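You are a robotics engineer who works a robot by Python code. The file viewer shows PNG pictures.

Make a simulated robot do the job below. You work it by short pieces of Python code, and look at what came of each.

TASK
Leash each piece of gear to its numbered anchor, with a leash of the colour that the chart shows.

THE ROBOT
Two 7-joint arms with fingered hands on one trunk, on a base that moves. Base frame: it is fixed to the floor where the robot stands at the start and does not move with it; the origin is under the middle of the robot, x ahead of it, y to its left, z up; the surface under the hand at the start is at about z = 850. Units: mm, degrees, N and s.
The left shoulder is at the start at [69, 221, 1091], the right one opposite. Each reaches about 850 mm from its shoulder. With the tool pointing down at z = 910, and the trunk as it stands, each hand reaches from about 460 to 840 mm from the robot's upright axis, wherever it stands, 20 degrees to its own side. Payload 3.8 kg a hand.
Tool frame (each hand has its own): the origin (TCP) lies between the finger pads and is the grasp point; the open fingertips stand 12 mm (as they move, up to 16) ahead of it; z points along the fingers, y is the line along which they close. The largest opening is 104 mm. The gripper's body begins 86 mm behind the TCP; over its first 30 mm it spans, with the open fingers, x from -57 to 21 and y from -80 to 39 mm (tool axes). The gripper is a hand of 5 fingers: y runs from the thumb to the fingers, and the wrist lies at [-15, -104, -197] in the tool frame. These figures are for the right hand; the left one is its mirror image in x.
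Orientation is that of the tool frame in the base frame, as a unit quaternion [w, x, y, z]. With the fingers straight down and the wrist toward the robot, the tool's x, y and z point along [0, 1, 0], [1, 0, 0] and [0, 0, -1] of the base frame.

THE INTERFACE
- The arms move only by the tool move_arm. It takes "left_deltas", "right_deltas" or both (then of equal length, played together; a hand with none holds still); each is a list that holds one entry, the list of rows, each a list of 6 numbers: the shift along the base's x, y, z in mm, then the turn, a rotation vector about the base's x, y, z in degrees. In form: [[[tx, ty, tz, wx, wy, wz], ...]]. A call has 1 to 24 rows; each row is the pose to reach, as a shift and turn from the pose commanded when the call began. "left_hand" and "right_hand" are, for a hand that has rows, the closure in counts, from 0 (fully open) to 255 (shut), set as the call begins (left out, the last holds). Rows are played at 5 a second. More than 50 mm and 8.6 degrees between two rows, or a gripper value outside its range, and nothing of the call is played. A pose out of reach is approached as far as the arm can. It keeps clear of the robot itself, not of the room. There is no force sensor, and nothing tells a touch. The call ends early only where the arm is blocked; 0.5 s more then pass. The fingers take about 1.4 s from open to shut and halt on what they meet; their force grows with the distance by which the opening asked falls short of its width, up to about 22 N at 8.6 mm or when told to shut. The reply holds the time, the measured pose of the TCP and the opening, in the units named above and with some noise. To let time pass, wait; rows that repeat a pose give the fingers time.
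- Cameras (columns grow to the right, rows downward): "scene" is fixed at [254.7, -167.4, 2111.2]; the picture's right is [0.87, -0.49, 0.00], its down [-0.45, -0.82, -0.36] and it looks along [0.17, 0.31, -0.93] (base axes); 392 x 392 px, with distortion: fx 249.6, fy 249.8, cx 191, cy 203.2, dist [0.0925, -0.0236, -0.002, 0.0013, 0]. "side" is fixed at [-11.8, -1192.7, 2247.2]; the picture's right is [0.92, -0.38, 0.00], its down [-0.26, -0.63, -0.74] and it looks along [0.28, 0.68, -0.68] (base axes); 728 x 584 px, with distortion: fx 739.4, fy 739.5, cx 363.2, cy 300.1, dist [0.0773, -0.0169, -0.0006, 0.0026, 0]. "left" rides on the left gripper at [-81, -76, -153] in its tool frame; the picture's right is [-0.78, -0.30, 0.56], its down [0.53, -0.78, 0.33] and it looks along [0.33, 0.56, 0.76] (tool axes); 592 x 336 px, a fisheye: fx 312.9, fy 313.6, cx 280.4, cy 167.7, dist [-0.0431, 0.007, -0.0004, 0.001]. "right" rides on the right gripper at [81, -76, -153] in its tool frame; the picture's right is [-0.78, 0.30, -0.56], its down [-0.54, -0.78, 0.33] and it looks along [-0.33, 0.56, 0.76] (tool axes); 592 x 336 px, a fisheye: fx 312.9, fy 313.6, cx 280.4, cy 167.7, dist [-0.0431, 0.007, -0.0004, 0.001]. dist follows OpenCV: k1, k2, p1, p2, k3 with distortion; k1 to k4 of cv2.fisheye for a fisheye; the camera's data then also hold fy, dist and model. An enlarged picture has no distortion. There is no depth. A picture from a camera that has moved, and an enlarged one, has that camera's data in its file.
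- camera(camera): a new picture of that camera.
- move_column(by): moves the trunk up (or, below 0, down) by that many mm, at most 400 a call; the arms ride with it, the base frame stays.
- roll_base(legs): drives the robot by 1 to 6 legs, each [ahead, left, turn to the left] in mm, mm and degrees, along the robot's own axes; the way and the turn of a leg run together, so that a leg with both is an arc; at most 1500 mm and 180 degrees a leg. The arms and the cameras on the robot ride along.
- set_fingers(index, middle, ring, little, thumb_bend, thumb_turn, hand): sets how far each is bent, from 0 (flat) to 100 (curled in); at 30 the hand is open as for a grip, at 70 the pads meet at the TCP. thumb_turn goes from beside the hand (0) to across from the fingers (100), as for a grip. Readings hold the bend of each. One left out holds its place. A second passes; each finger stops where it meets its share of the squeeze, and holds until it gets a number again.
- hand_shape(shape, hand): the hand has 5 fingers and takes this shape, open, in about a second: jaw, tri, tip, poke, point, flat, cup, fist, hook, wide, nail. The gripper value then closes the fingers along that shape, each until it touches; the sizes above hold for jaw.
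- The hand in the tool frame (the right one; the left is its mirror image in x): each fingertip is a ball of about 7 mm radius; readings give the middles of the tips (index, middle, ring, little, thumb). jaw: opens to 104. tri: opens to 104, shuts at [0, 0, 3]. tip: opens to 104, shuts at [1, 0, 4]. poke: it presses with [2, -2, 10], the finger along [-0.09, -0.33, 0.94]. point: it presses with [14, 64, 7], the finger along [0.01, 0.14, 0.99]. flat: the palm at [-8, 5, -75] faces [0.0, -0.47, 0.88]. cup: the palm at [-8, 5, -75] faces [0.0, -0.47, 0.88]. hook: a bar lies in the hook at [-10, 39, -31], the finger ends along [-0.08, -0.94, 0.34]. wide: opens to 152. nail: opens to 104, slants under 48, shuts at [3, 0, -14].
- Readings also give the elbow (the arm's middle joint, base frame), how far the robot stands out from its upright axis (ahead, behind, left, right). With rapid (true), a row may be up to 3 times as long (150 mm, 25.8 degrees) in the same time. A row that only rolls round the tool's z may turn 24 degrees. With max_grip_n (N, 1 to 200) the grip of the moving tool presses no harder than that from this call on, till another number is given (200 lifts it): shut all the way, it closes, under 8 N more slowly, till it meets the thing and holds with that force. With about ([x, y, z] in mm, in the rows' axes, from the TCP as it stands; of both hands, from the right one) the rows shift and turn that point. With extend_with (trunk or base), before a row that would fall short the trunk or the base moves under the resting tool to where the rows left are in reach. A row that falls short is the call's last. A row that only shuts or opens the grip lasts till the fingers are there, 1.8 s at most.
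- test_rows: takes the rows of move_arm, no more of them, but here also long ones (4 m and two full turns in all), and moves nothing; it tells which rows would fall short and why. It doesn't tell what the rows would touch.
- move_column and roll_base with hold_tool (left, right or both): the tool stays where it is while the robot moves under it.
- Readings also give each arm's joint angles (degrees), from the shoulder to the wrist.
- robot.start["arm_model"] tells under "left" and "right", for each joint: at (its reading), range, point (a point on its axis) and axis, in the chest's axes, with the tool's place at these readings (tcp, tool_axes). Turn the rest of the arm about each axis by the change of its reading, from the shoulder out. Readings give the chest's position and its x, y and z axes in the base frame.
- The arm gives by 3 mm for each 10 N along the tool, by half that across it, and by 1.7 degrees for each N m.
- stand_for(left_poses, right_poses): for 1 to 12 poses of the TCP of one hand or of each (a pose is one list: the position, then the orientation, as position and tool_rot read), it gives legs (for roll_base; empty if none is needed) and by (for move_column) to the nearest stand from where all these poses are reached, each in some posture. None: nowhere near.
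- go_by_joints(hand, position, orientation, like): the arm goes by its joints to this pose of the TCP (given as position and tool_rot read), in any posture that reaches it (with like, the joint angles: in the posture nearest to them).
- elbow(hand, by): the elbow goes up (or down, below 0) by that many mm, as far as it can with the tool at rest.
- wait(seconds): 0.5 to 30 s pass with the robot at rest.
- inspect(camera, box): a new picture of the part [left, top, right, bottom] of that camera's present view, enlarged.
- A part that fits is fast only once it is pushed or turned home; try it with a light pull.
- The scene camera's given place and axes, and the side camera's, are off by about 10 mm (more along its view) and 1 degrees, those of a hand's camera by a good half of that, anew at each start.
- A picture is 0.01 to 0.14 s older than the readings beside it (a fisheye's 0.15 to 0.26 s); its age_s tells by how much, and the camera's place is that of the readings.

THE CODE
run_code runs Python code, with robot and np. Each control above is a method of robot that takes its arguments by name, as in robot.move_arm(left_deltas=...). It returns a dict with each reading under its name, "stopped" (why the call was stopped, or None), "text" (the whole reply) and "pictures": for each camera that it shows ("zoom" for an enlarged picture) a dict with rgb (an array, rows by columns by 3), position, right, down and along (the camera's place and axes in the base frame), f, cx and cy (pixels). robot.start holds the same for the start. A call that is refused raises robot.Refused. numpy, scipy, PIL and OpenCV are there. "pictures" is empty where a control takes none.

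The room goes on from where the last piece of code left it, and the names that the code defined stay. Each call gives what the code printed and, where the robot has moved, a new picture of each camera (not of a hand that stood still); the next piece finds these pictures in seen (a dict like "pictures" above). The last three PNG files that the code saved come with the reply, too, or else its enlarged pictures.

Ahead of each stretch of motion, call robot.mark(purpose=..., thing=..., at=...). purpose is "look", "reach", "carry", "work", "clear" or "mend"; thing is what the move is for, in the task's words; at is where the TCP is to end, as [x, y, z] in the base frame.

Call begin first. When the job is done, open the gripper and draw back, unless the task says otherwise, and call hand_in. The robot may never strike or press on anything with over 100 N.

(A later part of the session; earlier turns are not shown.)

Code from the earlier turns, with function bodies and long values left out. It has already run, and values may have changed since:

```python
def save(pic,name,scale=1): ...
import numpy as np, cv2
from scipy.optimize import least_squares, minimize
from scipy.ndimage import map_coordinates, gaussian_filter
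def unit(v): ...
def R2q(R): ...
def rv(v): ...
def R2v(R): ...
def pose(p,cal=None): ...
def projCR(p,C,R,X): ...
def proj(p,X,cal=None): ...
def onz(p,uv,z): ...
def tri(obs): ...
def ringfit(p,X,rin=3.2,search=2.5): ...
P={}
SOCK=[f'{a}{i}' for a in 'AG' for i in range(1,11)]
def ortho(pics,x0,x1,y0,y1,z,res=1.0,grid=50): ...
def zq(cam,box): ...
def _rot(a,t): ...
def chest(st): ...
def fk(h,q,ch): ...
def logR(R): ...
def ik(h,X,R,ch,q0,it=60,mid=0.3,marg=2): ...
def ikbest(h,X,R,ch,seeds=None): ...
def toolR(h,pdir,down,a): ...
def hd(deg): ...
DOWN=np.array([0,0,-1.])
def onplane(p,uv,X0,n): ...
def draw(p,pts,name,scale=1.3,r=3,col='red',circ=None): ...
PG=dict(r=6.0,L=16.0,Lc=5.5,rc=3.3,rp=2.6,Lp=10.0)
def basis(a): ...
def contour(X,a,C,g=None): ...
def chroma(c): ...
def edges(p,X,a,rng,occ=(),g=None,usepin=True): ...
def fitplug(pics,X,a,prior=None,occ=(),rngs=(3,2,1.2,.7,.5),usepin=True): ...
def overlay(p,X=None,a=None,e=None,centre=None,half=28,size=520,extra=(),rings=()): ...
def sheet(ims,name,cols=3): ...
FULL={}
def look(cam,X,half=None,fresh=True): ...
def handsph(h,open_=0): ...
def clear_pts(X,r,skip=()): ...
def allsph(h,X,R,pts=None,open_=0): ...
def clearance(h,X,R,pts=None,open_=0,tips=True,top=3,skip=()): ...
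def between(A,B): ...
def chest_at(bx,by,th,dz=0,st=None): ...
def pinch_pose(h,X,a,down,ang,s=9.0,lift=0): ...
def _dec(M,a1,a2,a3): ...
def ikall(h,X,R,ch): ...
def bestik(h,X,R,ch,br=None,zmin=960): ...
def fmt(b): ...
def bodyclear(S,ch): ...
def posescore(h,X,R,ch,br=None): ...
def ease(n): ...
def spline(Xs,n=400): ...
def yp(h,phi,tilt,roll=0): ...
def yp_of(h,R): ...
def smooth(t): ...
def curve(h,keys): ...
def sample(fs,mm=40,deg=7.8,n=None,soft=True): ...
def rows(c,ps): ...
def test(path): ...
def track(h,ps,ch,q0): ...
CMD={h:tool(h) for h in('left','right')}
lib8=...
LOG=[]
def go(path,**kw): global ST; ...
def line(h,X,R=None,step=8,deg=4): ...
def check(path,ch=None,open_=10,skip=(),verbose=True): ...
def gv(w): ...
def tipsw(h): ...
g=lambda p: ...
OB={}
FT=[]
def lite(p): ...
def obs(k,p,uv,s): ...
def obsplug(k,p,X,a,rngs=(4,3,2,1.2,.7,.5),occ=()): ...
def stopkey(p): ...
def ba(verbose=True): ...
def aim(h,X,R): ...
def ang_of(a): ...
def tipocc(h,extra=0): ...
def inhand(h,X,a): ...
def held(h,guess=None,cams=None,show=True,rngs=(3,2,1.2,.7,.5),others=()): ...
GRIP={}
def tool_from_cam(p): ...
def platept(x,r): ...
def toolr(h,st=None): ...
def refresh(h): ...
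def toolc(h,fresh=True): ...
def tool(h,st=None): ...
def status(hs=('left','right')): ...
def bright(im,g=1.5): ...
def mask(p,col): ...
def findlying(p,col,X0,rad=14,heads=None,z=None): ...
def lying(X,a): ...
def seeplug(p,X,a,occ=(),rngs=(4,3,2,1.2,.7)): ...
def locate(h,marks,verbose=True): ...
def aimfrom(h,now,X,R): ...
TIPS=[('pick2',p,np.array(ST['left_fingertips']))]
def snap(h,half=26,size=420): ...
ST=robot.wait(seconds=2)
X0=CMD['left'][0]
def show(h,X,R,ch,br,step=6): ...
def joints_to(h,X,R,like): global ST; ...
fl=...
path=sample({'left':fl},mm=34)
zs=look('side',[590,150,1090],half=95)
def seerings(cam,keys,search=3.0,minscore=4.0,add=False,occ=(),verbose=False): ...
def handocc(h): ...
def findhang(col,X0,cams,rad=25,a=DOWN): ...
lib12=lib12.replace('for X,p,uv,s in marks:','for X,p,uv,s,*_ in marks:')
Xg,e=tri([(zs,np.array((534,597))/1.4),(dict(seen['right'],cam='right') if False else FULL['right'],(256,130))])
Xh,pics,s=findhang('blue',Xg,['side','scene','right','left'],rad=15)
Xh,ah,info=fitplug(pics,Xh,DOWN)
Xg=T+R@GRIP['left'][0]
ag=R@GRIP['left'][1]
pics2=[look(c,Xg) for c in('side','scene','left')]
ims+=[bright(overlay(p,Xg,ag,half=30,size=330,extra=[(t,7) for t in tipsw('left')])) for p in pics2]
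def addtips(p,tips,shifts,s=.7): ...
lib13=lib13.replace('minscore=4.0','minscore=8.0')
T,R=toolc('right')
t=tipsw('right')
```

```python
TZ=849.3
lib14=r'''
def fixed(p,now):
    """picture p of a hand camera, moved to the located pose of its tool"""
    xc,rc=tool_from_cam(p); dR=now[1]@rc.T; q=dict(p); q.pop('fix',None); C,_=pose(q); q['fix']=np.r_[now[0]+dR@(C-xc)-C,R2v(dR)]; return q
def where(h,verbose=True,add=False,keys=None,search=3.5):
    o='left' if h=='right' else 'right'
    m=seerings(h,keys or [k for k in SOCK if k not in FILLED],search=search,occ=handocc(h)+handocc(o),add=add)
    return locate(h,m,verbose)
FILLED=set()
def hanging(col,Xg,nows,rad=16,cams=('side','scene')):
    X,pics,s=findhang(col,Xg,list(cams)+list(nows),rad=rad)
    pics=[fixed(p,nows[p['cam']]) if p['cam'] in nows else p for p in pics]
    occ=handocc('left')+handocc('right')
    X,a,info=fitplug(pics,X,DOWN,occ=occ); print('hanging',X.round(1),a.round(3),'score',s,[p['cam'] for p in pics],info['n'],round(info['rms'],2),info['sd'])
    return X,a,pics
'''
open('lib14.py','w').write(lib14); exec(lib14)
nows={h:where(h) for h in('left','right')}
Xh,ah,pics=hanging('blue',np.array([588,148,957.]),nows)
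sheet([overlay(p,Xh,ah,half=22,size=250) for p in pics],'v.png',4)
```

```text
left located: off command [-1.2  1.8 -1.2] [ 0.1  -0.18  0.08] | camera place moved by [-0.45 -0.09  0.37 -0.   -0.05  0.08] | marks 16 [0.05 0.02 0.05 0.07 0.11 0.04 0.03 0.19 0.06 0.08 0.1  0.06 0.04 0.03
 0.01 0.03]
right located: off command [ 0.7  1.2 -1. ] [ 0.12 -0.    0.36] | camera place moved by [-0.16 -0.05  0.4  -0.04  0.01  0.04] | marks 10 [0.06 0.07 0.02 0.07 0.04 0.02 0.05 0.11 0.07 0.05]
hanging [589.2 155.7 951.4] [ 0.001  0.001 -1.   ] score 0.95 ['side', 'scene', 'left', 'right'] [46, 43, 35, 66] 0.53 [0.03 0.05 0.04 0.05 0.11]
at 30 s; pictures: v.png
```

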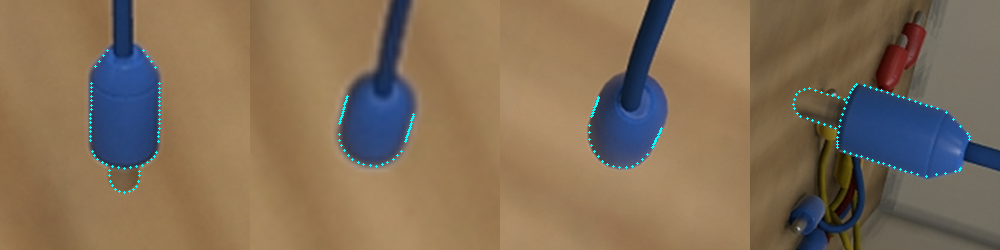

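```python
Xt,Rt=pinch_pose('right',Xh,DOWN,hd(25),56,s=10.5); Xt=Xt+hd(25)*0.7
Xc,Rc=aimfrom('right',nows['right'],Xt,Rt)
path=sample({'right':curve('right',[(0,*CMD['right'],205),(.7,Xc-hd(25)*65+[0,-15,5],Rc),(1,Xc-hd(25)*26,Rc)])},mm=34); check(path,open_=30)
robot.mark(purpose='reach',thing='blue leash',at=Xt.round().tolist())
go(path,right_hand=gv(26)); status(['right'])
nows={h:where(h,add=(h=='right')) for h in('left','right')}
Xh,ah,pics=hanging('blue',Xh,nows,rad=5)
tw=nows['right'][0]+np.array(ST['right_fingertips'])[[0,4]]@nows['right'][1].T
sheet([bright(overlay(fixed(p,nows[p['cam']]) if p['cam'] in nows else p,Xh,ah,centre=(Xh+tw.mean(0))/2,half=40,size=400,extra=[(t,7) for t in tw])) for p in [look(c,(Xh+tw.mean(0))/2) for c in('side','scene','left','right')]],'v.png',4)
```

```text
right 8 rows; cost 53 margin 29 at 2 end q [89, 25, -77, 100, 71, -37, -58] clear ((74.4, 'post3', 'cam'), 4) body 211
between arms ((136.3, 'thumbtip', 'palm'), 7)
robot: every row is in reach
["right joints allow a turn about the tool's z of: [90.0, -200.0]"]
right cmd [563.1 142.7 964.7] read off [ 2.  -1.2  1.4] [ 0.  -0.  -0.1] cam off [3.6 0.2 1.5] [ 0.1 -0.   0.1] w 25.2 q [90, 25, -77, 99, 72, -36, -59] elbow [341, -320, 1040]
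left located: off command [-1.3  1.8 -1.2] [ 0.13 -0.2   0.1 ] | camera place moved by [-0.42 -0.19  0.24  0.02 -0.06  0.1 ] | marks 16 [0.02 0.05 0.06 0.06 0.08 0.04 0.03 0.15 0.05 0.08 0.11 0.06 0.05 0.02
 0.02 0.02]
right located: off command [ 2.9 -0.5  1.4] [ 0.05 -0.05  0.04] | camera place moved by [-0.75 -0.64 -0.04 -0.02  0.01 -0.1 ] | marks 0 []
hanging [588.8 159.6 952.4] [-0.012  0.014 -1.   ] score 0.96 ['side', 'scene', 'left', 'right'] [14, 21, 31, 70] 0.6 [0.05 0.04 0.04 0.06 0.15]
at 32 s; pictures: scene, right, side, v.png
```

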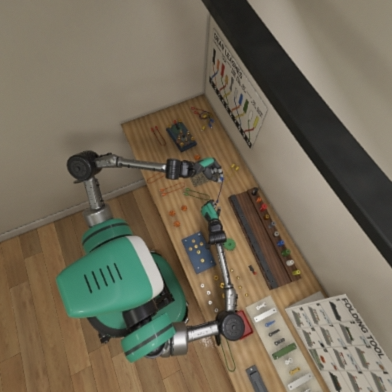

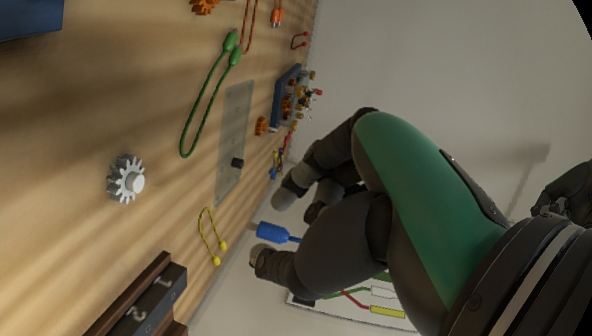

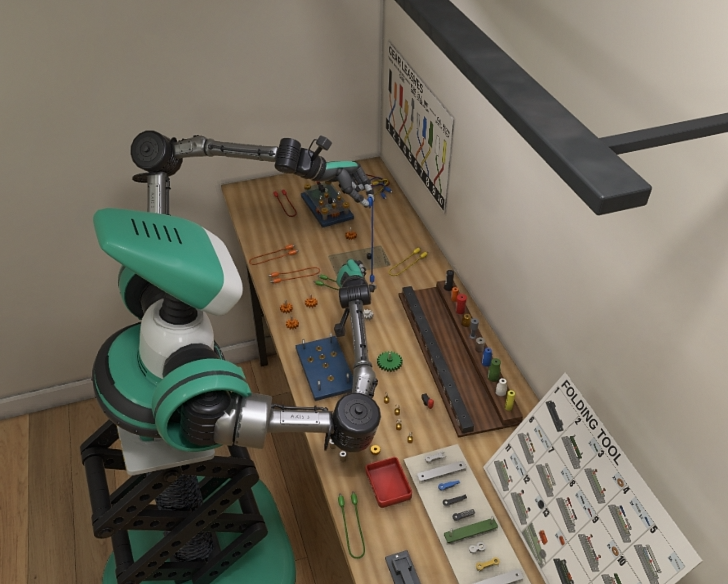

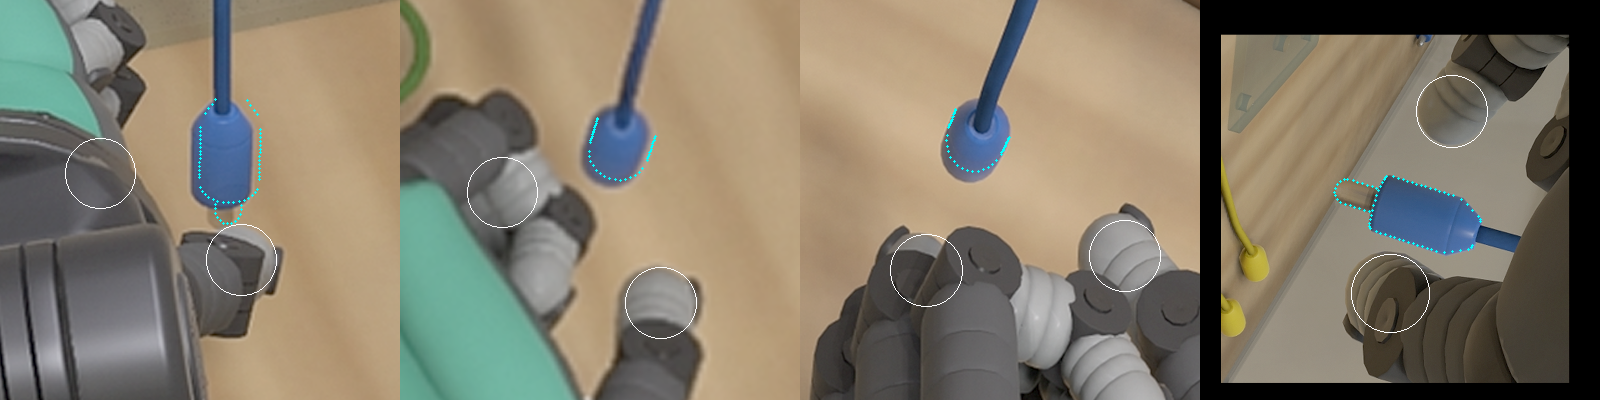

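```python
m=seerings('right',SOCK,search=6,verbose=True,occ=handocc('right'),add=True)
nows={'left':where('left',verbose=False)}
for i in range(2):
    Xh,ah,pics=hanging('blue',Xh,nows,rad=6)
mk,info=seeplug(look('right',Xh),Xh,ah,occ=handocc('right'))
nows['right']=locate('right',m+[mk])
tw=nows['right'][0]+np.array(ST['right_fingertips'])[[0,4]]@nows['right'][1].T
sheet([bright(overlay(fixed(p,nows[p['cam']]) if p['cam'] in nows else p,Xh,ah,centre=(Xh+tw.mean(0))/2,half=34,size=400,extra=[(t,7) for t in tw])) for p in [look(c,(Xh+tw.mean(0))/2) for c in('side','scene','left','right')]],'v.png',4)
```

```text
right A1(5.6,1.6|r3.2 s16) A2(5.5,0.8|r3.3 s17)
hanging [587.1 159.9 951.1] [ 0.002  0.024 -1.   ] score 0.92 ['side', 'scene', 'left'] [58, 21, 27] 0.39 [0.06 0.06 0.09 0.12 0.13]
hanging [587.  159.7 951.2] [-0.001  0.019 -1.   ] score 0.94 ['side', 'scene', 'left'] [57, 21, 28] 0.37 [0.06 0.06 0.09 0.12 0.13]
right located: off command [2.1 0.7 0.1] [0.11 0.03 0.11] | camera place moved by [-1.6   0.53 -1.38  0.04  0.09 -0.02] | marks 3 [0.02 0.07 0.13]
at 32 s; pictures: v.png
```

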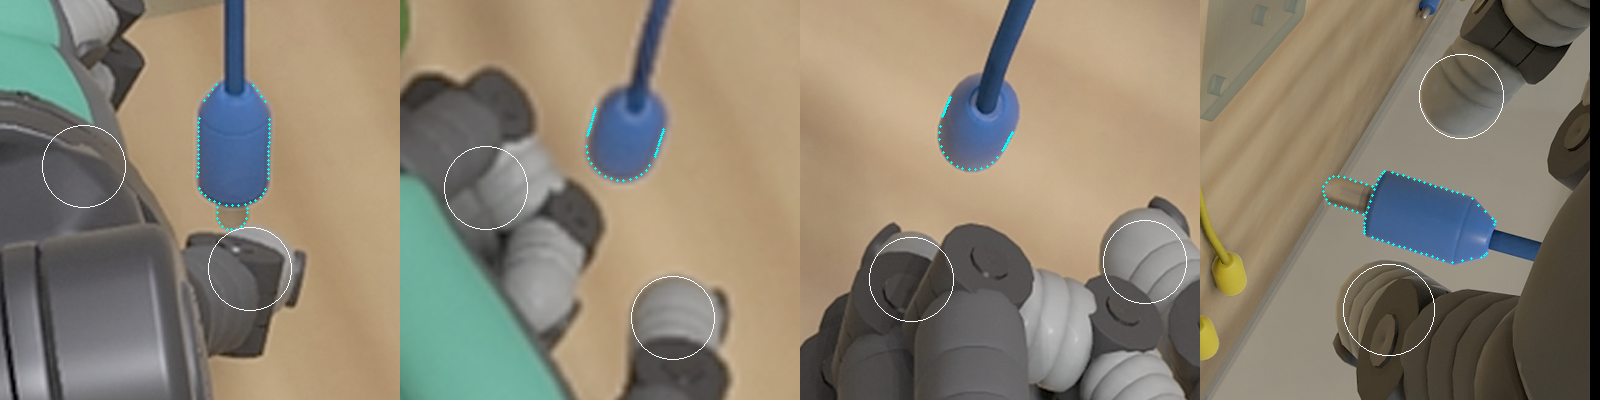

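```python
Xt,Rt=pinch_pose('right',[588.5,155.3,951.2],DOWN,hd(25),56,s=10.5); Xt=Xt+hd(25)*0.5
Xc,Rc=aimfrom('right',nows['right'],Xt,Rt)
go({'right':line('right',Xc,Rc,step=9)}); ST=robot.wait(seconds=4)
def lineup(h,col,Xh,cams=('side','scene'),rad=5):
    o='left' if h=='right' else 'right'; nows={o:where(o,verbose=False)}
    Xh,ah,pics=hanging(col,Xh,nows,rad=rad,cams=cams)
    m=seerings(h,[k for k in SOCK if k not in FILLED],search=6,occ=handocc(h)+handocc(o),add=True); mk,info=seeplug(look(h,Xh),Xh,ah,occ=handocc(h))
    nows[h]=locate(h,m+[mk]); tw=nows[h][0]+np.array(ST[h+'_fingertips'])[[0,4]]@nows[h][1].T
    x=(Xh-nows[h][0])@nows[h][1]; aa=ah@nows[h][1]; s=np.dot(x-[0,0,3.3],aa); c=x-s*aa-[0,0,3.3]; GRIP[h]=(x,aa)
    print('s',s.round(1),'axis off the pinch (tool)',c.round(1),'(base)',(nows[h][1]@c).round(1))
    sheet([bright(overlay(fixed(p,nows[p['cam']]) if p['cam'] in nows else p,Xh,ah,half=30,size=330,extra=[(t,7) for t in tw])) for p in [look(c,Xh) for c in('side','scene','left','right')] if p is not None],'v.png',4)
    return Xh,ah,nows
Xh,ah,nows=lineup('right','blue',np.array([588.5,155.3,951.2]))
```

```text
["right joints allow a turn about the tool's z of: [80.0, -190.0]"]
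hanging [591.8 145.7 965. ] [ 0.016 -0.407 -0.913] score 0.21 ['side', 'scene', 'left'] [22, 13, 0] 0.47 [0.18 0.33 0.51 1.22 0.89]
right located: off command [ 1.6  0.8 -2.3] [0.2  0.1  0.04] | camera place moved by [-0.03  1.   -0.74  0.24  0.09  0.14] | marks 3 [0.06 0.13 0.52]
s -1.1 axis off the pinch (tool) [ -3.2 -10.8  -3.7] (base) [  3.4 -10.4   4.7]
at 37 s; pictures: scene, right, side, v.png
```

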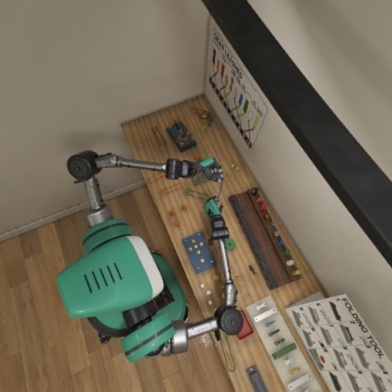

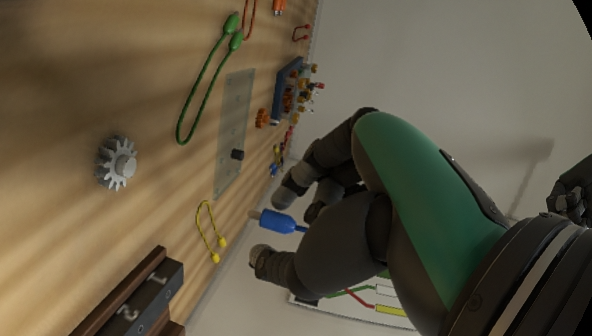

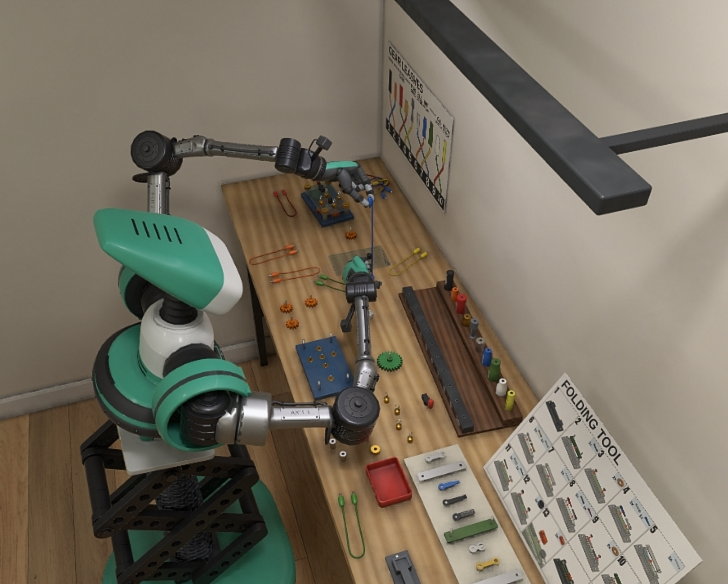

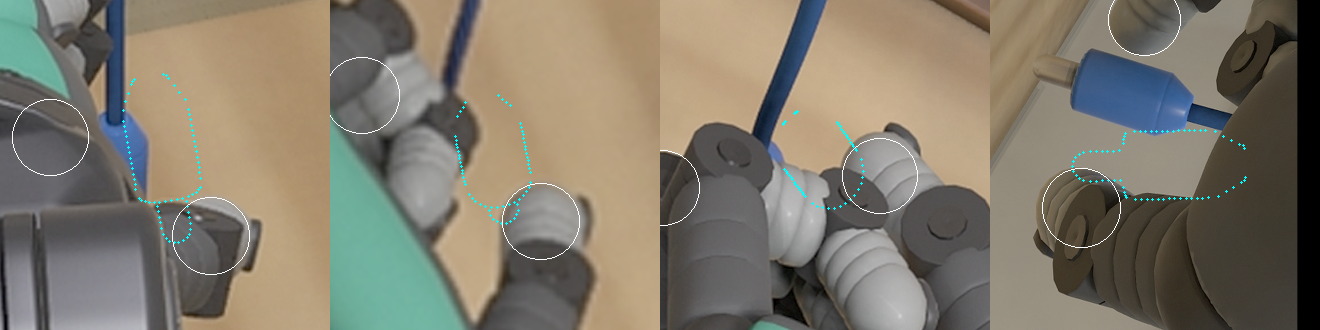

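```python
lib15=r'''
def cordline(col,X0,pics,hs=(30,40,50,60,70,80,90),rad=9):
    """the straight hanging cord above the plug face X0: (point at the face's height, direction down)"""
    L=[]; occ=handocc('left')+handocc('right')
    for p in pics:
        M=mask(p,col); C,R=pose(p); H,W=M.shape
        for hgt in hs:
            X=X0+[0,0,hgt]; n=unit(np.cross(X-C,DOWN)); t=np.arange(-rad,rad,.1); uv=projCR(p,C,R,X+t[:,None]*n)
            if uv.min()<1 or uv[:,0].max()>W-2 or uv[:,1].max()>H-2: continue
            m=np.mean([map_coordinates(M,projCR(p,C,R,X+[0,0,dz]+t[:,None]*n).T[::-1],order=1) for dz in(-2,-1,0,1,2)],0)
            if m.max()<.5: continue
            on=m>m.max()/2; wdt=on.sum()*.1
            if 2.6<wdt<5.6 and not on[0] and not on[-1] and t[on].max()-t[on].min()<6: L.append((n,hgt,(t*m)[m>.15].sum()/m[m>.15].sum(),p['cam']))
    def f(v): return np.r_[[(n[:2]@(v[:2]+v[2:]*hgt)-t)/.25 for n,hgt,t,_ in L],v[:2]/8,v[2:]/.008]
    s=least_squares(f,np.zeros(4),loss='soft_l1'); v=s.x
    return X0+[v[0],v[1],0],unit([-v[2],-v[3],-1]),{c:sum(l[3]==c for l in L) for c in{l[3] for l in L}},round(float(np.sqrt(np.mean(s.fun**2))),2)
def lineup(h,col,Xh,cams=('side','scene'),add=True):
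    o='left' if h=='right' else 'right'; nows={o:where(o,verbose=False)}
    pics=[p for p in (look(c,Xh+[0,0,55],half=dict(side=48,scene=33).get(c,70)) for c in list(cams)+[o]) if p is not None]; pics=[fixed(p,nows[o]) if p['cam']==o else p for p in pics]
    X,a,n,rms=cordline(col,Xh,pics); print('cord',X.round(1),a.round(3),n,rms)
    m=seerings(h,[k for k in SOCK if k not in FILLED],search=6,occ=handocc(h)+handocc(o),add=add); p=look(h,X-6*a); mk,info=seeplug(p,X,a,occ=handocc(h),rngs=(6,4,3,2,1.2,.7))
    nows[h]=locate(h,m+[mk]); tw=nows[h][0]+np.array(ST[h+'_fingertips'])[[0,4]]@nows[h][1].T
    x=(X-nows[h][0])@nows[h][1]; aa=a@nows[h][1]; s=np.dot(x-[0,0,3.3],aa); c=x-s*aa-[0,0,3.3]; GRIP[h]=(x,aa)
    print('s',s.round(1),'axis off the pinch (tool)',c.round(1),'(base)',(nows[h][1]@c).round(1),info['n'],round(info['rms'],2))
    sheet([bright(overlay(fixed(p,nows[p['cam']]) if p['cam'] in nows else p,X,a,half=30,size=300,extra=[(t,7) for t in tw])) for p in [look(c,X) for c in('side','scene','left','right')] if p is not None],'v.png',4)
    return X,a,nows
'''
open('lib15.py','w').write(lib15); exec(lib15)
Xh,ah,nows=lineup('right','blue',np.array([588.5,155.3,951.2]),add=False)
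```

```text
cord [587.3 160.6 951.2] [ 0.003 -0.    -1.   ] {'side': 6, 'left': 7} 0.69
right located: off command [ 0.6  0.9 -2.1] [ 0.1   0.04 -0.08] | camera place moved by [-0.95  1.02 -0.52  0.14  0.03  0.02] | marks 3 [0.04 0.12 0.05]
s 8.3 axis off the pinch (tool) [-1.   4.6  1.5] (base) [-0.3  5.  -0. ] [67] 0.52
at 37 s; pictures: v.png
```

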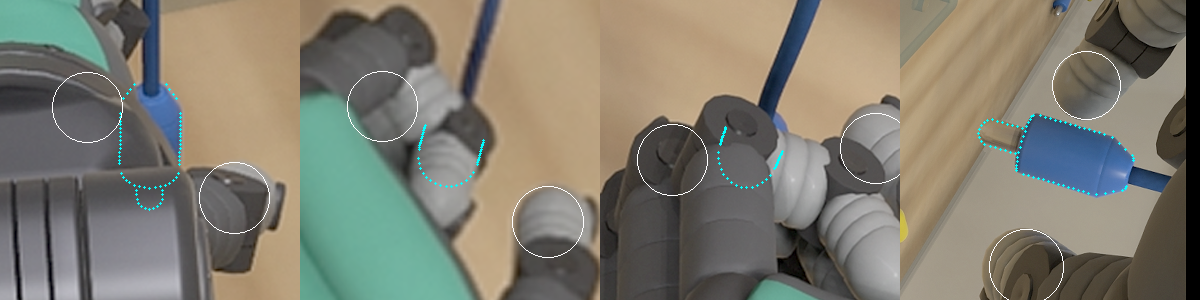

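```python
d=np.array([-0.3,5.0,2.0])+hd(25)*0.4
go({'right':line('right',CMD['right'][0]+d,step=3)})
go({'right':[CMD['right']]},right_hand=255,max_grip_n=6); print(ST['right_grip_width'],ST['right_fingertips'][::4],ST['time'])
a0=toolc('right')[1].T@DOWN; GRIP['right']=(np.array([0,.5,3.3])+10.5*a0,a0)
X,a,pics,info=held('right')
sheet([bright(overlay(pics[0],X,a,info['E'][0],half=26,size=520,extra=[(t,7) for t in tipsw('right')])),bright(overlay(look('left',X),X,a,half=26,size=520))],'v.png')
```

```text
["right joints allow a turn about the tool's z of: [80.0, -190.0]"]
["right joints allow a turn about the tool's z of: [80.0, -190.0]"]
9.9 [[0.9, 10.9, 4.3], [0.2, -11.9, 3.4]] 39.2
right holds: face [10.14 -0.11  9.21] s 10.9 off the tips [ 0.8  0.7 -1.1] angle 53.6 skew -1.7 | n [55] rms 0.6 sd [0.5  0.56 0.13 0.08 0.35] bias [-0.07]
at 39 s; pictures: scene, right, side, v.png
```

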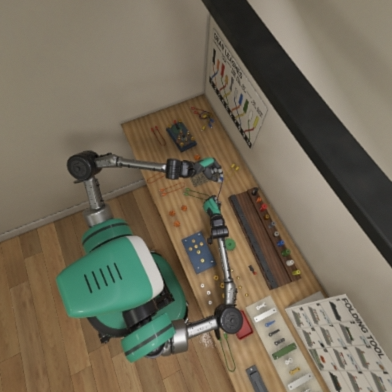

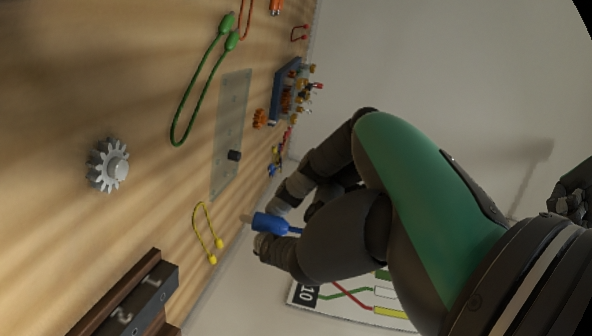

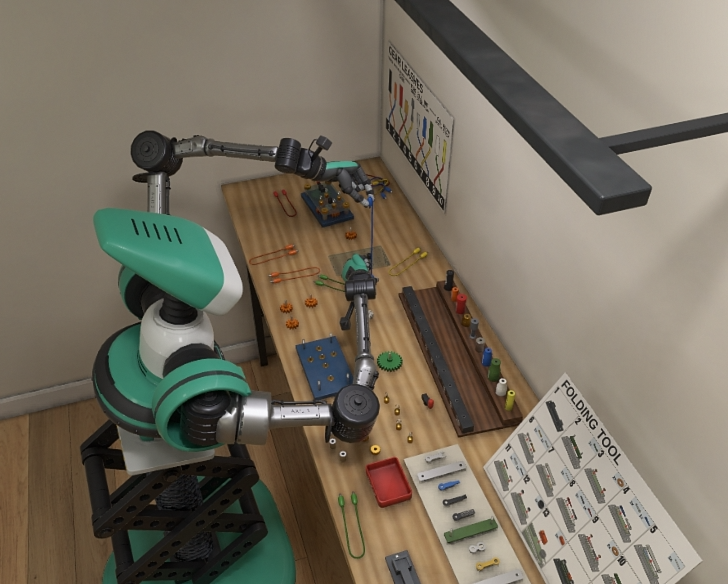

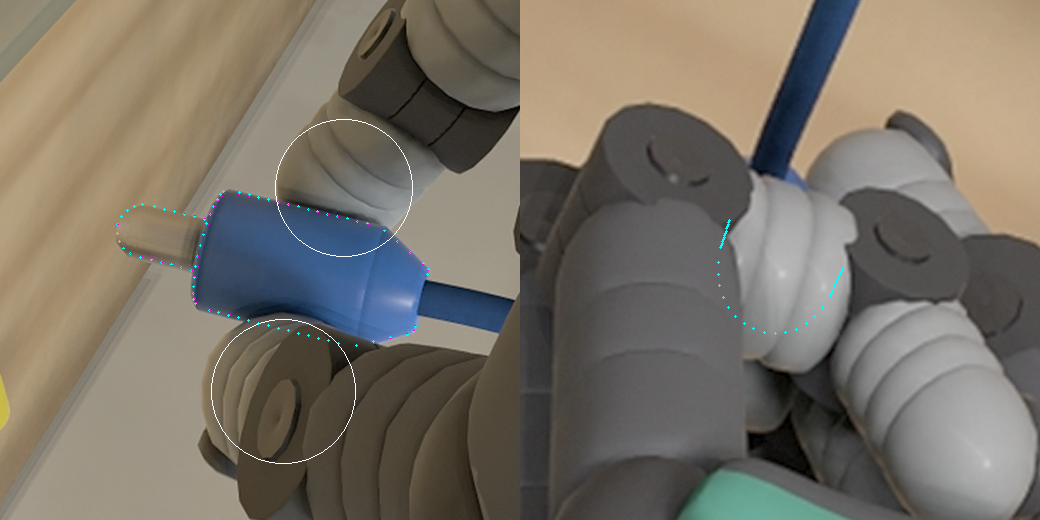

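```python
lib16=r'''
def upright(h,head,tipX):
    """tool pose that holds the gripped plug pin down with its tip at tipX, the fingers toward the heading"""
    x,a=GRIP[h]; f=unit(np.array([0,0,1.])-a[2]*a); A=np.array([a,f,np.cross(a,f)]).T; B=np.array([DOWN,hd(head),np.cross(DOWN,hd(head))]).T; R=B@A.T
    return np.array(tipX,float)-R@(x+10*a),R
def roll(*legs,**kw):
    global ST
    b0=ST['robot x, y, heading']; ST=robot.roll_base(legs=[[float(v) for v in l] for l in legs],**kw); LOG.append(ST['text']); b1=ST['robot x, y, heading']; Rz=rv([0,0,b1[2]-b0[2]])
    for h in CMD:
        if kw.get('hold_tool') in(h,'both'): continue
        CMD[h]=(Rz@(CMD[h][0]-[b0[0],b0[1],0])+[b1[0],b1[1],0],Rz@CMD[h][1])
    print('base',b1,'stopped',ST['stopped'])
def rollto(x,y,th,**kw):
    b=ST['robot x, y, heading']; d=rv([0,0,-b[2]])@[x-b[0],y-b[1],0]; roll([d[0],d[1],th-b[2]],**kw)
'''
open('lib16.py','w').write(lib16); exec(lib16)
lib8=lib8.replace("'stands out','chest')","'stands out','chest','left joints','right joints')"); exec(lib8[lib8.index('def go'):lib8.index('def line')])
Xr,Rr=upright('right',-4,P['G2']+[0,0,0]); print(clearance('right',Xr-[0,0,10],Rr,open_=6,tips=False,top=4))
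Xr=Xr+[0,0,32]
sh=np.array([75,0,0.])
path=sample({'right':curve('right',[(0,*CMD['right'],205),(.5,(CMD['right'][0]+Xr-sh)/2+[0,0,22],(192,-55)),(1,Xr-sh,Rr)]),'left':curve('left',[(0,*CMD['left'],-55),(.35,[605,190,1110],(-52,45)),(1,np.array([715,220,1005])-sh,(-48,45))])},mm=30)
print(np.round([np.linalg.norm(a[0]-b[0]) for a,b in zip(path['left'],path['right'])]))
check(path,open_=0)
robot.mark(purpose='carry',thing='blue leash to the whistle',at=Xr.round().tolist())
go(path); roll([75,0,0]); status()
nows={h:where(h,add=True,search=6) for h in('left','right')}
```

```text
[(3.6, 'G3', 'thumbIP'), (10.0, 'G1', 'indexm'), (23.5, 'G2', 'thumbIP'), (48.0, 'shelf', 'thumbIP')]
[223. 192. 163. 140. 127. 125. 134. 154. 165.]
right 9 rows; cost 44 margin 39 at 8 end q [96, 16, -80, 73, 55, -38, -34] clear ((81.6, 'G3', 'thumbIP'), 8) body 221
left 9 rows; cost 73 margin 20 at 0 end q [-38, 120, 50, 112, 55, -46, 127] clear ((142.5, 'glass', 'litPIP'), 8) body 163
between arms ((34.4, 'thumbtip', 'litMCP'), 4)
robot: every row is in reach
base [72.0, 0.5, 0.1] stopped None
left cmd [ 713.3  221.3 1005. ] read off [ 3.2 -0.7 -1.2] [-0.3  0.2 -0.3] cam off [ 3.3  0.  -0.7] [-0.1  0.2 -0.3] w 8.0 q [-21, 132, 28, 112, 58, -34, 138] elbow [280, 429, 1250]
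right cmd [793.2  80.6 971.2] read off [ 2.  -3.6 -0.6] [-0.2  0.2 -0.3] cam off [ 1.7 -3.4  1.6] [-0.1  0.2 -0.2] w 8.2 q [93, 15, -76, 73, 54, -40, -36] elbow [432, -271, 1056]
left located: off command [ 3.2 -0.6 -0.6] [-0.21  0.2  -0.28] | camera place moved by [ 0.3  -0.65 -0.04 -0.1  -0.03  0.  ] | marks 1 [0.02]
right located: off command [ 3.1 -3.1  0.4] [-0.08  0.16 -0.22] | camera place moved by [ 0.88  0.38 -0.63 -0.01 -0.04 -0.01] | marks 7 [0.09 0.03 0.03 0.02 0.08 0.02 0.01]
at 45 s; pictures: scene, right, left, side, 499_zoom.png, 500_zoom.png, 501_zoom.png
```

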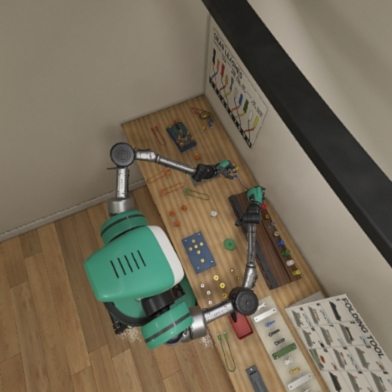

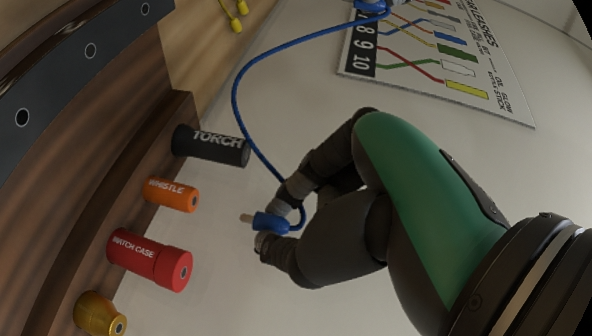

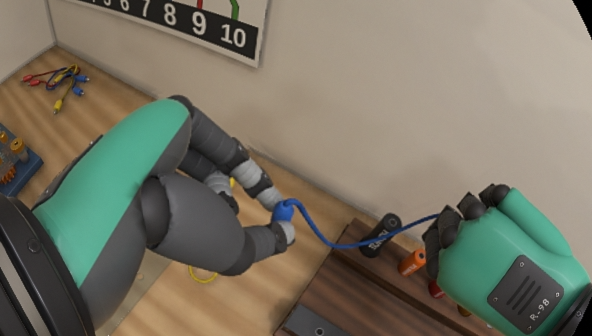

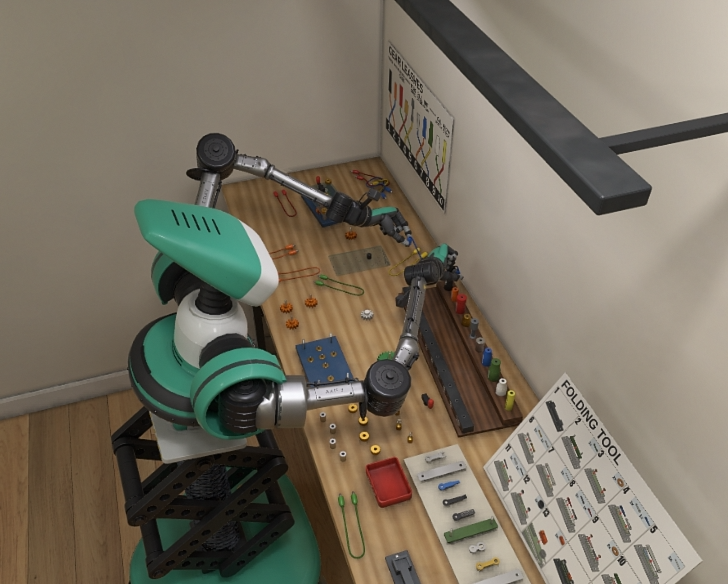

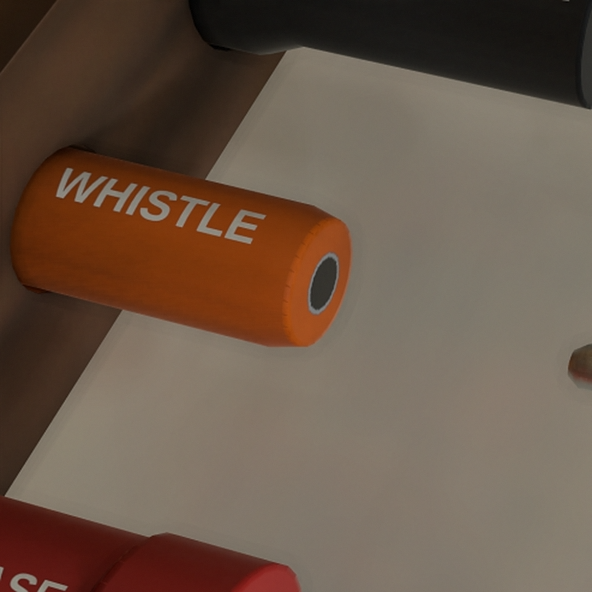

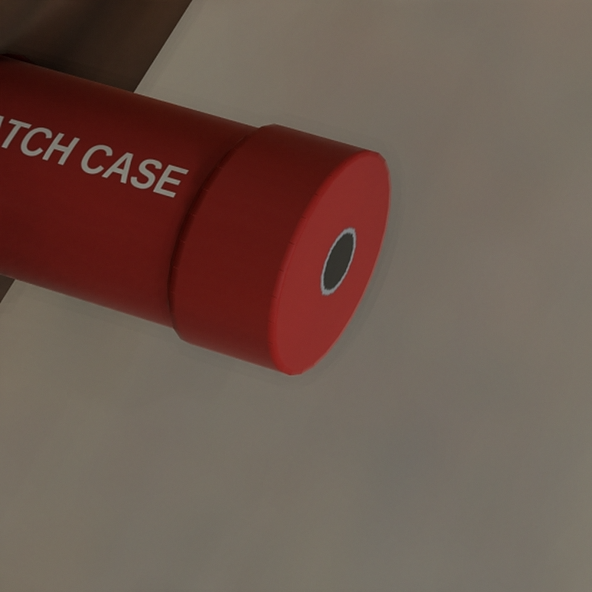

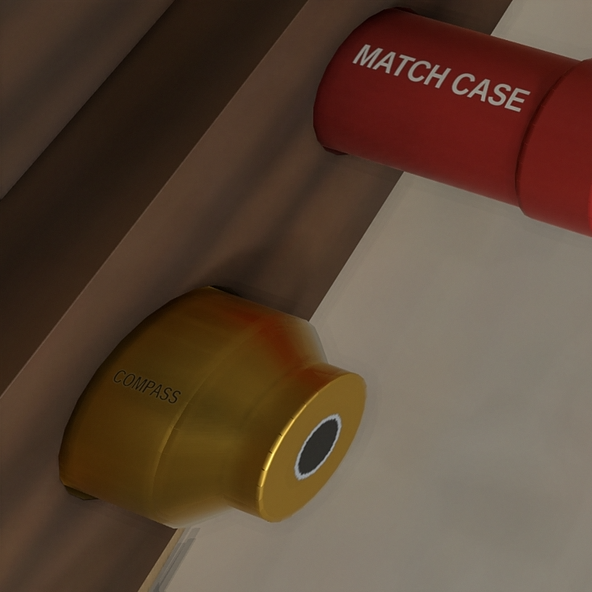

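```python
ba(); nows={h:where(h,search=3) for h in('left','right')}
lib17=r'''
def heldw(h,nows,cams,rngs=(2,1.2,.7,.5),size=330,name='v.png',rings=(),ysd=.4,show=True,half=24,centre=None):
    """the gripped plug in the base frame, from these cameras"""
    T,R=nows[h]; x0,a0=GRIP[h]; X=T+R@x0; a=R@a0; t=np.array(ST[h+'_fingertips'])[[0,4]]; mid=t.mean(0)
    pics=[p for p in(look(c,X-3*a) for c in cams) if p is not None]; pics=[fixed(p,nows[p['cam']]) if p['cam'] in nows else p for p in pics]
    def prior(x,aa):
        x,aa=(x-T)@R,aa@R; c=x+aa*np.dot(mid-x,aa)
        return [(c[1]-YO[h])/ysd,aa[1]/.05,np.dot(c-mid,np.cross(aa,[0,1,0]))/3]
    occ=[]
    for k in nows:
        n,c,r=handsph(k,max(0,ST[k+'_grip_width']-12)); occ+=[(nows[k][0]+nows[k][1]@(cc*([1,.88,1] if 'tip' in nm else 1)),rr) for nm,cc,rr in zip(n,c,r) if nm not in('cam','bracket','wrist','flange')]
    X,a,info=fitplug(pics,X,a,prior=prior,occ=occ,rngs=rngs); x,aa=(X-T)@R,a@R; GRIP[h]=(x,aa); s=np.dot(x-mid,aa); c=x-aa*s; sg=1 if h=='right' else -1
    print(h,'plug: face',x.round(2),'s',round(s,1),'axis at',c.round(1),'angle',round(np.degrees(np.arctan2(aa[0]*sg,aa[2])),1),'skew',round(np.degrees(np.arcsin(aa[1])),1),'| n',info['n'],'rms',round(info['rms'],2),'sd',info['sd'][:3],'bias',info['bias'])
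    if show: sheet([bright(overlay(p,X,a,half=half,size=size,centre=X if centre is None else centre,rings=rings)) for p in pics],name,4)
    return X,a
YO={'left':.3,'right':0.}
'''
open('lib17.py','w').write(lib17); exec(lib17)
X,a=heldw('right',nows,['right']); print('tip-socket',(X+10*a-P['G2']).round(2),a.round(3))
Xl,al=nows['left'][0]+nows['left'][1]@GRIP['left'][0],nows['left'][1]@GRIP['left'][1]
ims=[bright(overlay(fixed(p,nows[p['cam']]) if p['cam'] in nows else p,X,a,half=28,size=330)) for p in [look(c,X) for c in('right','side','scene','left')] if p is not None]
ims+=[bright(overlay(fixed(p,nows[p['cam']]) if p['cam'] in nows else p,Xl,al,half=28,size=330)) for p in [look(c,Xl) for c in('right','side','scene','left')] if p is not None]
sheet(ims,'v.png',4)
```

```text
scene [ 3.09 -1.51 -2.13 -0.12 -0.07 -0.  ] +- [3.12 2.84 2.29 0.11 0.14 0.11]
side [ 3.43 -0.15 15.41 -0.06  0.23  0.29] +- [2.61 1.84 3.39 0.05 0.08 0.1 ]
left [ 4.21  5.35  2.36 -0.16 -0.42 -0.24] +- [0.58 0.59 1.5  0.13 0.14 0.13]
right [ 2.05 -0.28 -0.63  0.32  0.01  0.27] +- [1.13 0.81 1.1  0.13 0.11 0.12]
rms 0.25 worst [('G7', 'side', [0.9, 0.8]), ('G7', 'side', [-0.7, -0.8]), ('O2at', 'scene', [-0.9, 0.0])] lying z 854.77 A1 [694.98 145.21 879.18] A10 [ 626.79 -281.44  879.18] stops [1.08 0.55 0.98 0.12 0.09 0.09]
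left located: off command [ 3.1 -0.1 -0.8] [-0.17  0.21 -0.26] | camera place moved by [ 0.23 -0.18 -0.25 -0.06 -0.02  0.02] | marks 1 [0.01]
right located: off command [ 2.4 -3.3  1. ] [-0.07  0.19 -0.2 ] | camera place moved by [ 0.21  0.17 -0.   -0.   -0.01  0.02] | marks 6 [0.05 0.06 0.07 0.02 0.03 0.02]
right plug: face [12.14 -0.19  6.77] s 11.6 axis at [ 3.1  0.3 -0.4] angle 51.8 skew -2.4 | n [60] rms 0.69 sd [0.7  0.24 0.17] bias [-0.2]
tip-socket [-1.85 -2.9  33.3 ] [ 0.026 -0.016 -1.   ]
at 45 s; pictures: v.png
```

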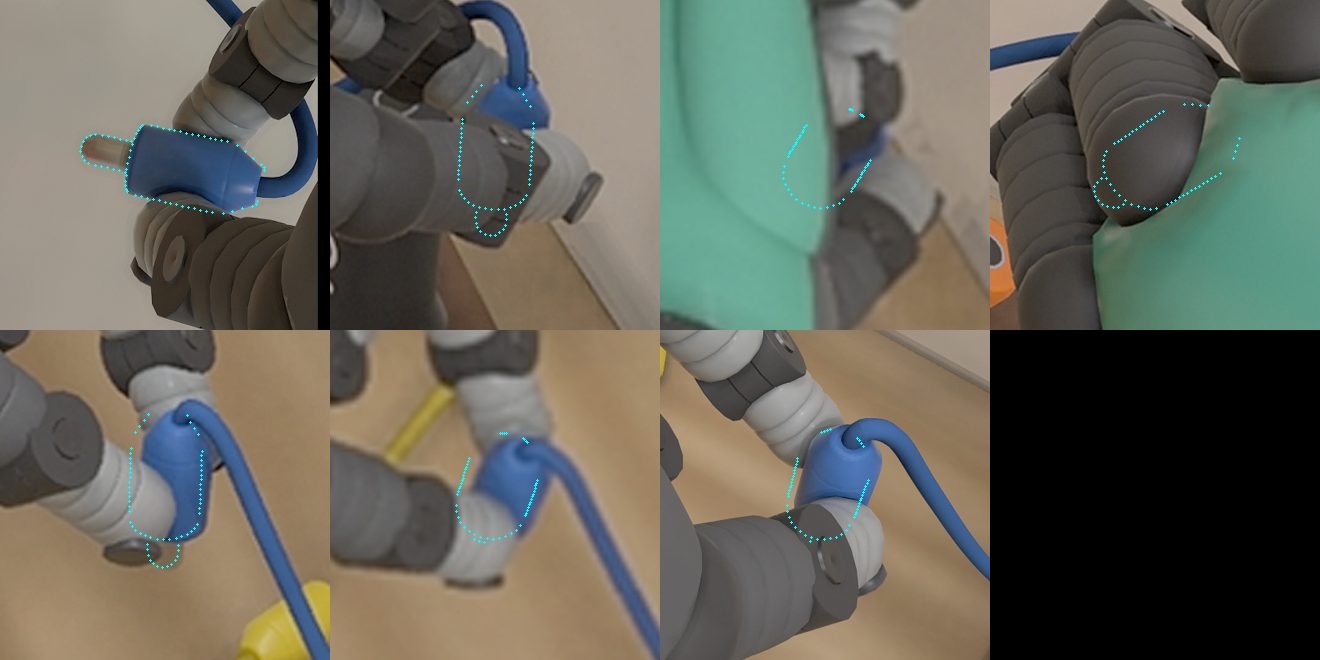

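```python
pr=fixed(look('right',X),nows['right']); ps=look('side',X)
v=unit(X-pose(pr)[0]); X1=X+4.6*v
occ=[(nows['right'][0]+nows['right'][1]@cc,rr) for nm,cc,rr in zip(*handsph('right',0)) if nm.startswith('thumb')]
g=dict(PG); names=['r','L','Lc','rc','rp','Lp']; Xf=X1.copy(); af=a.copy()
for rng in(1.2,.7,.5,.5):
    e=edges(pr,Xf,af,rng,occ,g=g); u,w=basis(af); C,R_=pose(pr)
    def f(p):
        gg=dict(zip(names,p[5:])); x=Xf+p[:3]; aa=unit(af+(p[3]*u+p[4]*w)/20); uv=projCR(pr,C,R_,contour(x,aa,C,gg)[0]); d=(((uv-e['uv'])*e['nn']).sum(1)/e['sc'])[e['ok']]/.1
        return np.r_[np.sign(d)*np.sqrt(np.log1p(d*d)),np.dot(x-X1,v)/.1,(p[5:]-[6,16,5.5,3.3,2.6,10])/.5]
    s=least_squares(f,np.r_[np.zeros(5),[g[k] for k in names]]); g=dict(zip(names,s.x[5:])); Xf=Xf+s.x[:3]; af=unit(af+(s.x[3]*u+s.x[4]*w)/20)
print({k:round(v_,2) for k,v_ in g.items()},e['ok'].sum(),np.sqrt(np.mean(s.fun**2)),af.round(3),(Xf+g['Lp']*af-P['G2']).round(2))
PG0=dict(PG); PG.update(g)
sheet([bright(overlay(pr,Xf,af,e,half=20,size=640)),bright(overlay(ps,Xf,af,half=20,size=640,centre=Xf-12*af))],'v.png'); PG.update(PG0)
```

```text
{'r': np.float64(5.97), 'L': np.float64(16.23), 'Lc': np.float64(4.99), 'rc': np.float64(3.23), 'rp': np.float64(2.52), 'Lp': np.float64(10.41)} 63 0.6546235037985633 [ 0.012 -0.01  -1.   ] [ 2.28 -1.31 32.05]
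at 45 s; pictures: v.png
```

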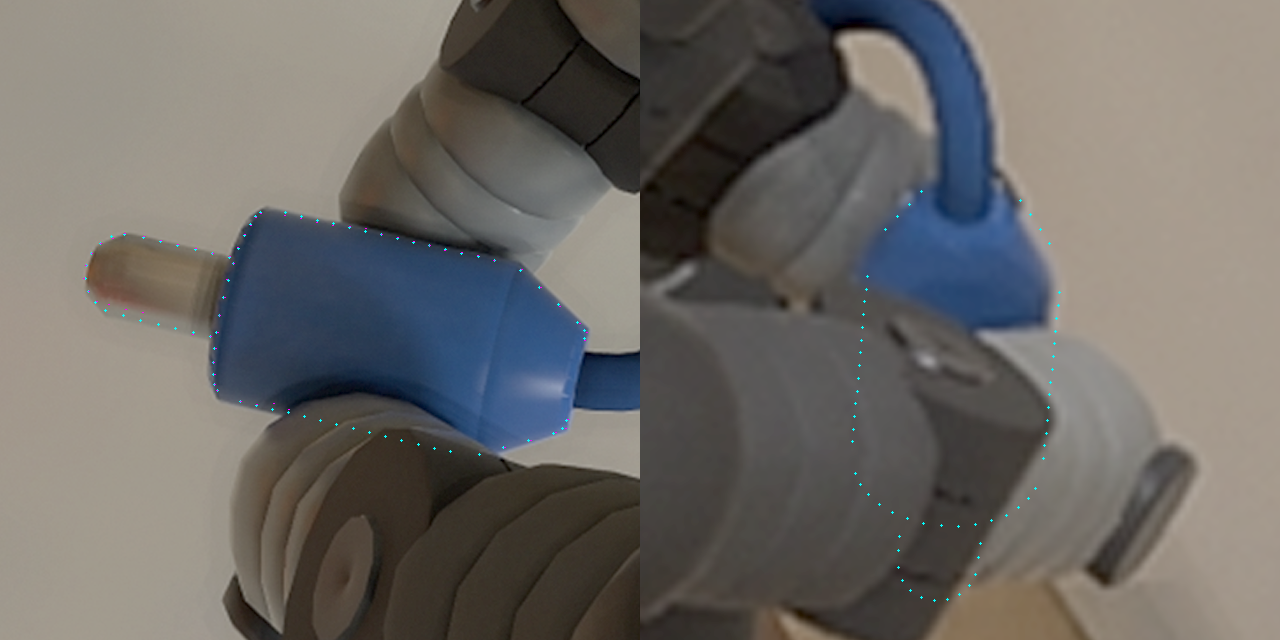

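```python
PG.update(r=5.96,L=16.15,Lc=4.97,rc=3.22,rp=2.5,Lp=10.3); YO['right']=1.7
GRIP['right']=((Xf-v*1.0-nows['right'][0])@nows['right'][1],af@nows['right'][1])
X,a=heldw('right',nows,['right','side'],rngs=(1.2,.7,.5),ysd=.5,name='v0.png',show=False); print('tip-socket',(X+10*a-P['G2']).round(2),a.round(3))
def hover(h,nows,key,head,gap,step=10):
    Xt,Rt=upright(h,head,P[key]+[0,0,gap]); Xc,Rc=aimfrom(h,nows[h],Xt,Rt); X0=CMD[h][0]
    hgt=X0[2]-Xc[2]
    if hgt>12: path=sample({h:curve(h,[(0,*CMD[h],None),(.6,Xc+[0,0,hgt*.35],Rc),(1,Xc,Rc)])},mm=step)
    else: path={h:line(h,Xc,Rc,step=3)}
    go(path)
robot.mark(purpose='carry',thing='blue leash to the whistle',at=(P['G2']+[0,0,24]).round().tolist())
hover('right',nows,'G2',-4,3.5)
nows={h:where(h,search=5,add=(h=='right')) for h in('left','right')}
X,a=heldw('right',nows,['right','side'],rngs=(1.2,.7,.5),ysd=.5,rings=[P['G2']],size=520); print('tip-socket',(X+10*a-P['G2']).round(2),a.round(3))
```

```text
right plug: face [10.94  1.15  9.41] s 12.2 axis at [1.2 1.6 2. ] angle 52.6 skew -2.1 | n [63, 11] rms 0.6 sd [0.2  0.08 0.04] bias [-0.01 -0.11]
tip-socket [ 0.97 -1.76 32.73] [ 0.013 -0.01  -1.   ]
left located: off command [ 2.9 -0.1 -0.4] [-0.1   0.19 -0.3 ] | camera place moved by [-0.07 -0.11  0.21  0.   -0.04 -0.02] | marks 1 [0.02]
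right located: off command [ 2.7 -2.9  3.7] [-0.18  0.41 -0.06] | camera place moved by [0.01 0.92 1.72 0.08 0.07 0.06] | marks 4 [0.06 0.04 0.06 0.05]
right plug: face [10.99  1.07  9.13] s 12.1 axis at [1.4 1.4 1.8] angle 52.5 skew -1.8 | n [62, 7] rms 0.65 sd [0.23 0.09 0.05] bias [-0.   -0.15]
tip-socket [-0.01  0.34  6.29] [-0.001  0.003 -1.   ]
at 46 s; pictures: scene, right, side, v.png
```

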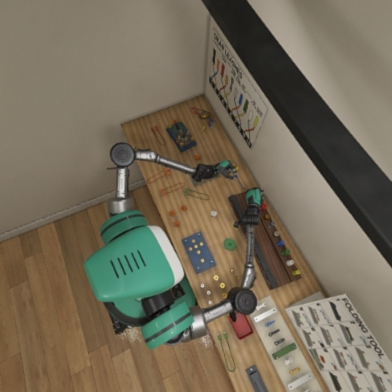

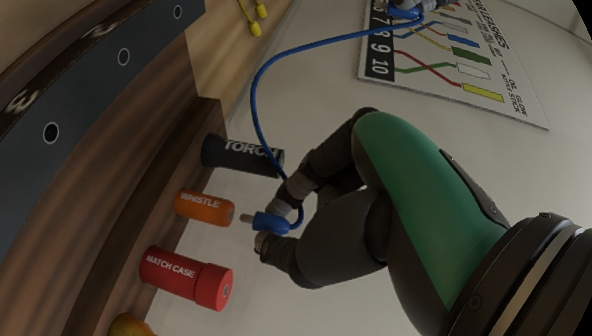

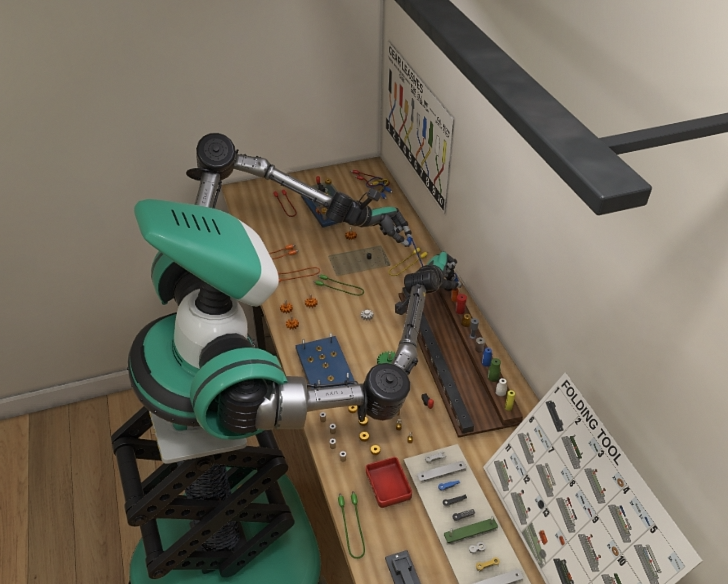

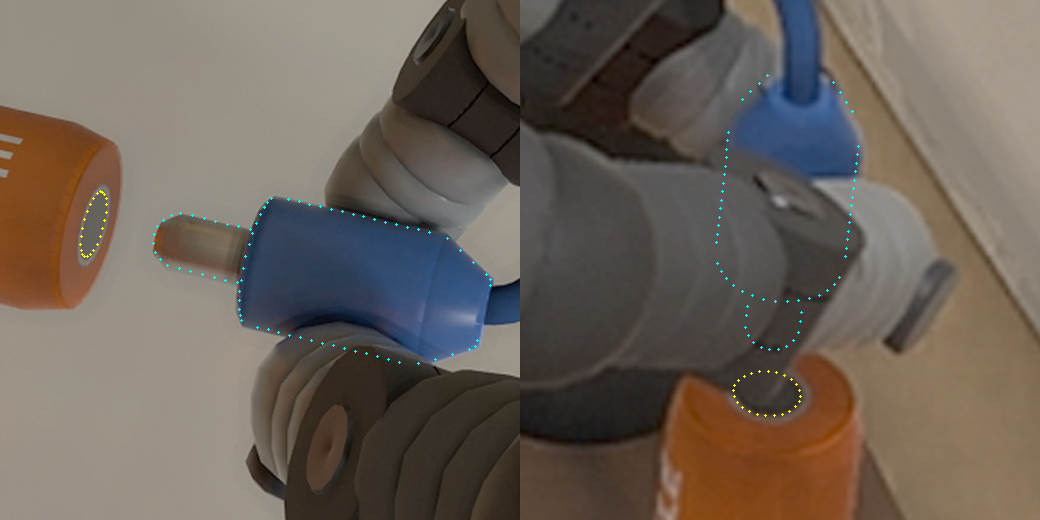

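```python
robot.mark(purpose='work',thing='blue leash into the whistle',at=(P['G2']+[0,0,14]).round().tolist())
go({'right':line('right',CMD['right'][0]+[0,-.3,-11],step=3)})
def report(h,key,cams,**kw):
    global nows
    nows={h:where(h,search=4,keys=[k for k in SOCK if k not in FILLED and k!=key],verbose=True)}
    X,a=heldw(h,nows,cams,rngs=(2,1.2,.7,.5),ysd=.5,rings=[P[key]],size=kw.get('size',440),half=kw.get('half',24)); print('face-socket',(X-P[key]).round(2),'tip-socket',(X+10*a-P[key]).round(2),a.round(3),'w',ST[h+'_grip_width'])
    return X,a
X,a=report('right','G2',['right','side'])
```

```text
right located: off command [ 1.9 -2.9  5.2] [-0.04  0.26  0.05] | camera place moved by [ 0.39 -0.02  1.37 -0.    0.08  0.04] | marks 3 [0.06 0.02 0.04]
right plug: face [9.59 1.27 9.52] s 11.4 axis at [0.9 1.8 2.1] angle 49.4 skew -2.6 | n [52, 14] rms 0.61 sd [0.3  0.11 0.04] bias [-0.   -0.15]
face-socket [0.41 0.09 7.63] tip-socket [ 0.95 -0.05 -2.35] [ 0.054 -0.014 -0.998] w 8.1
at 47 s; pictures: scene, right, side, v.png
```

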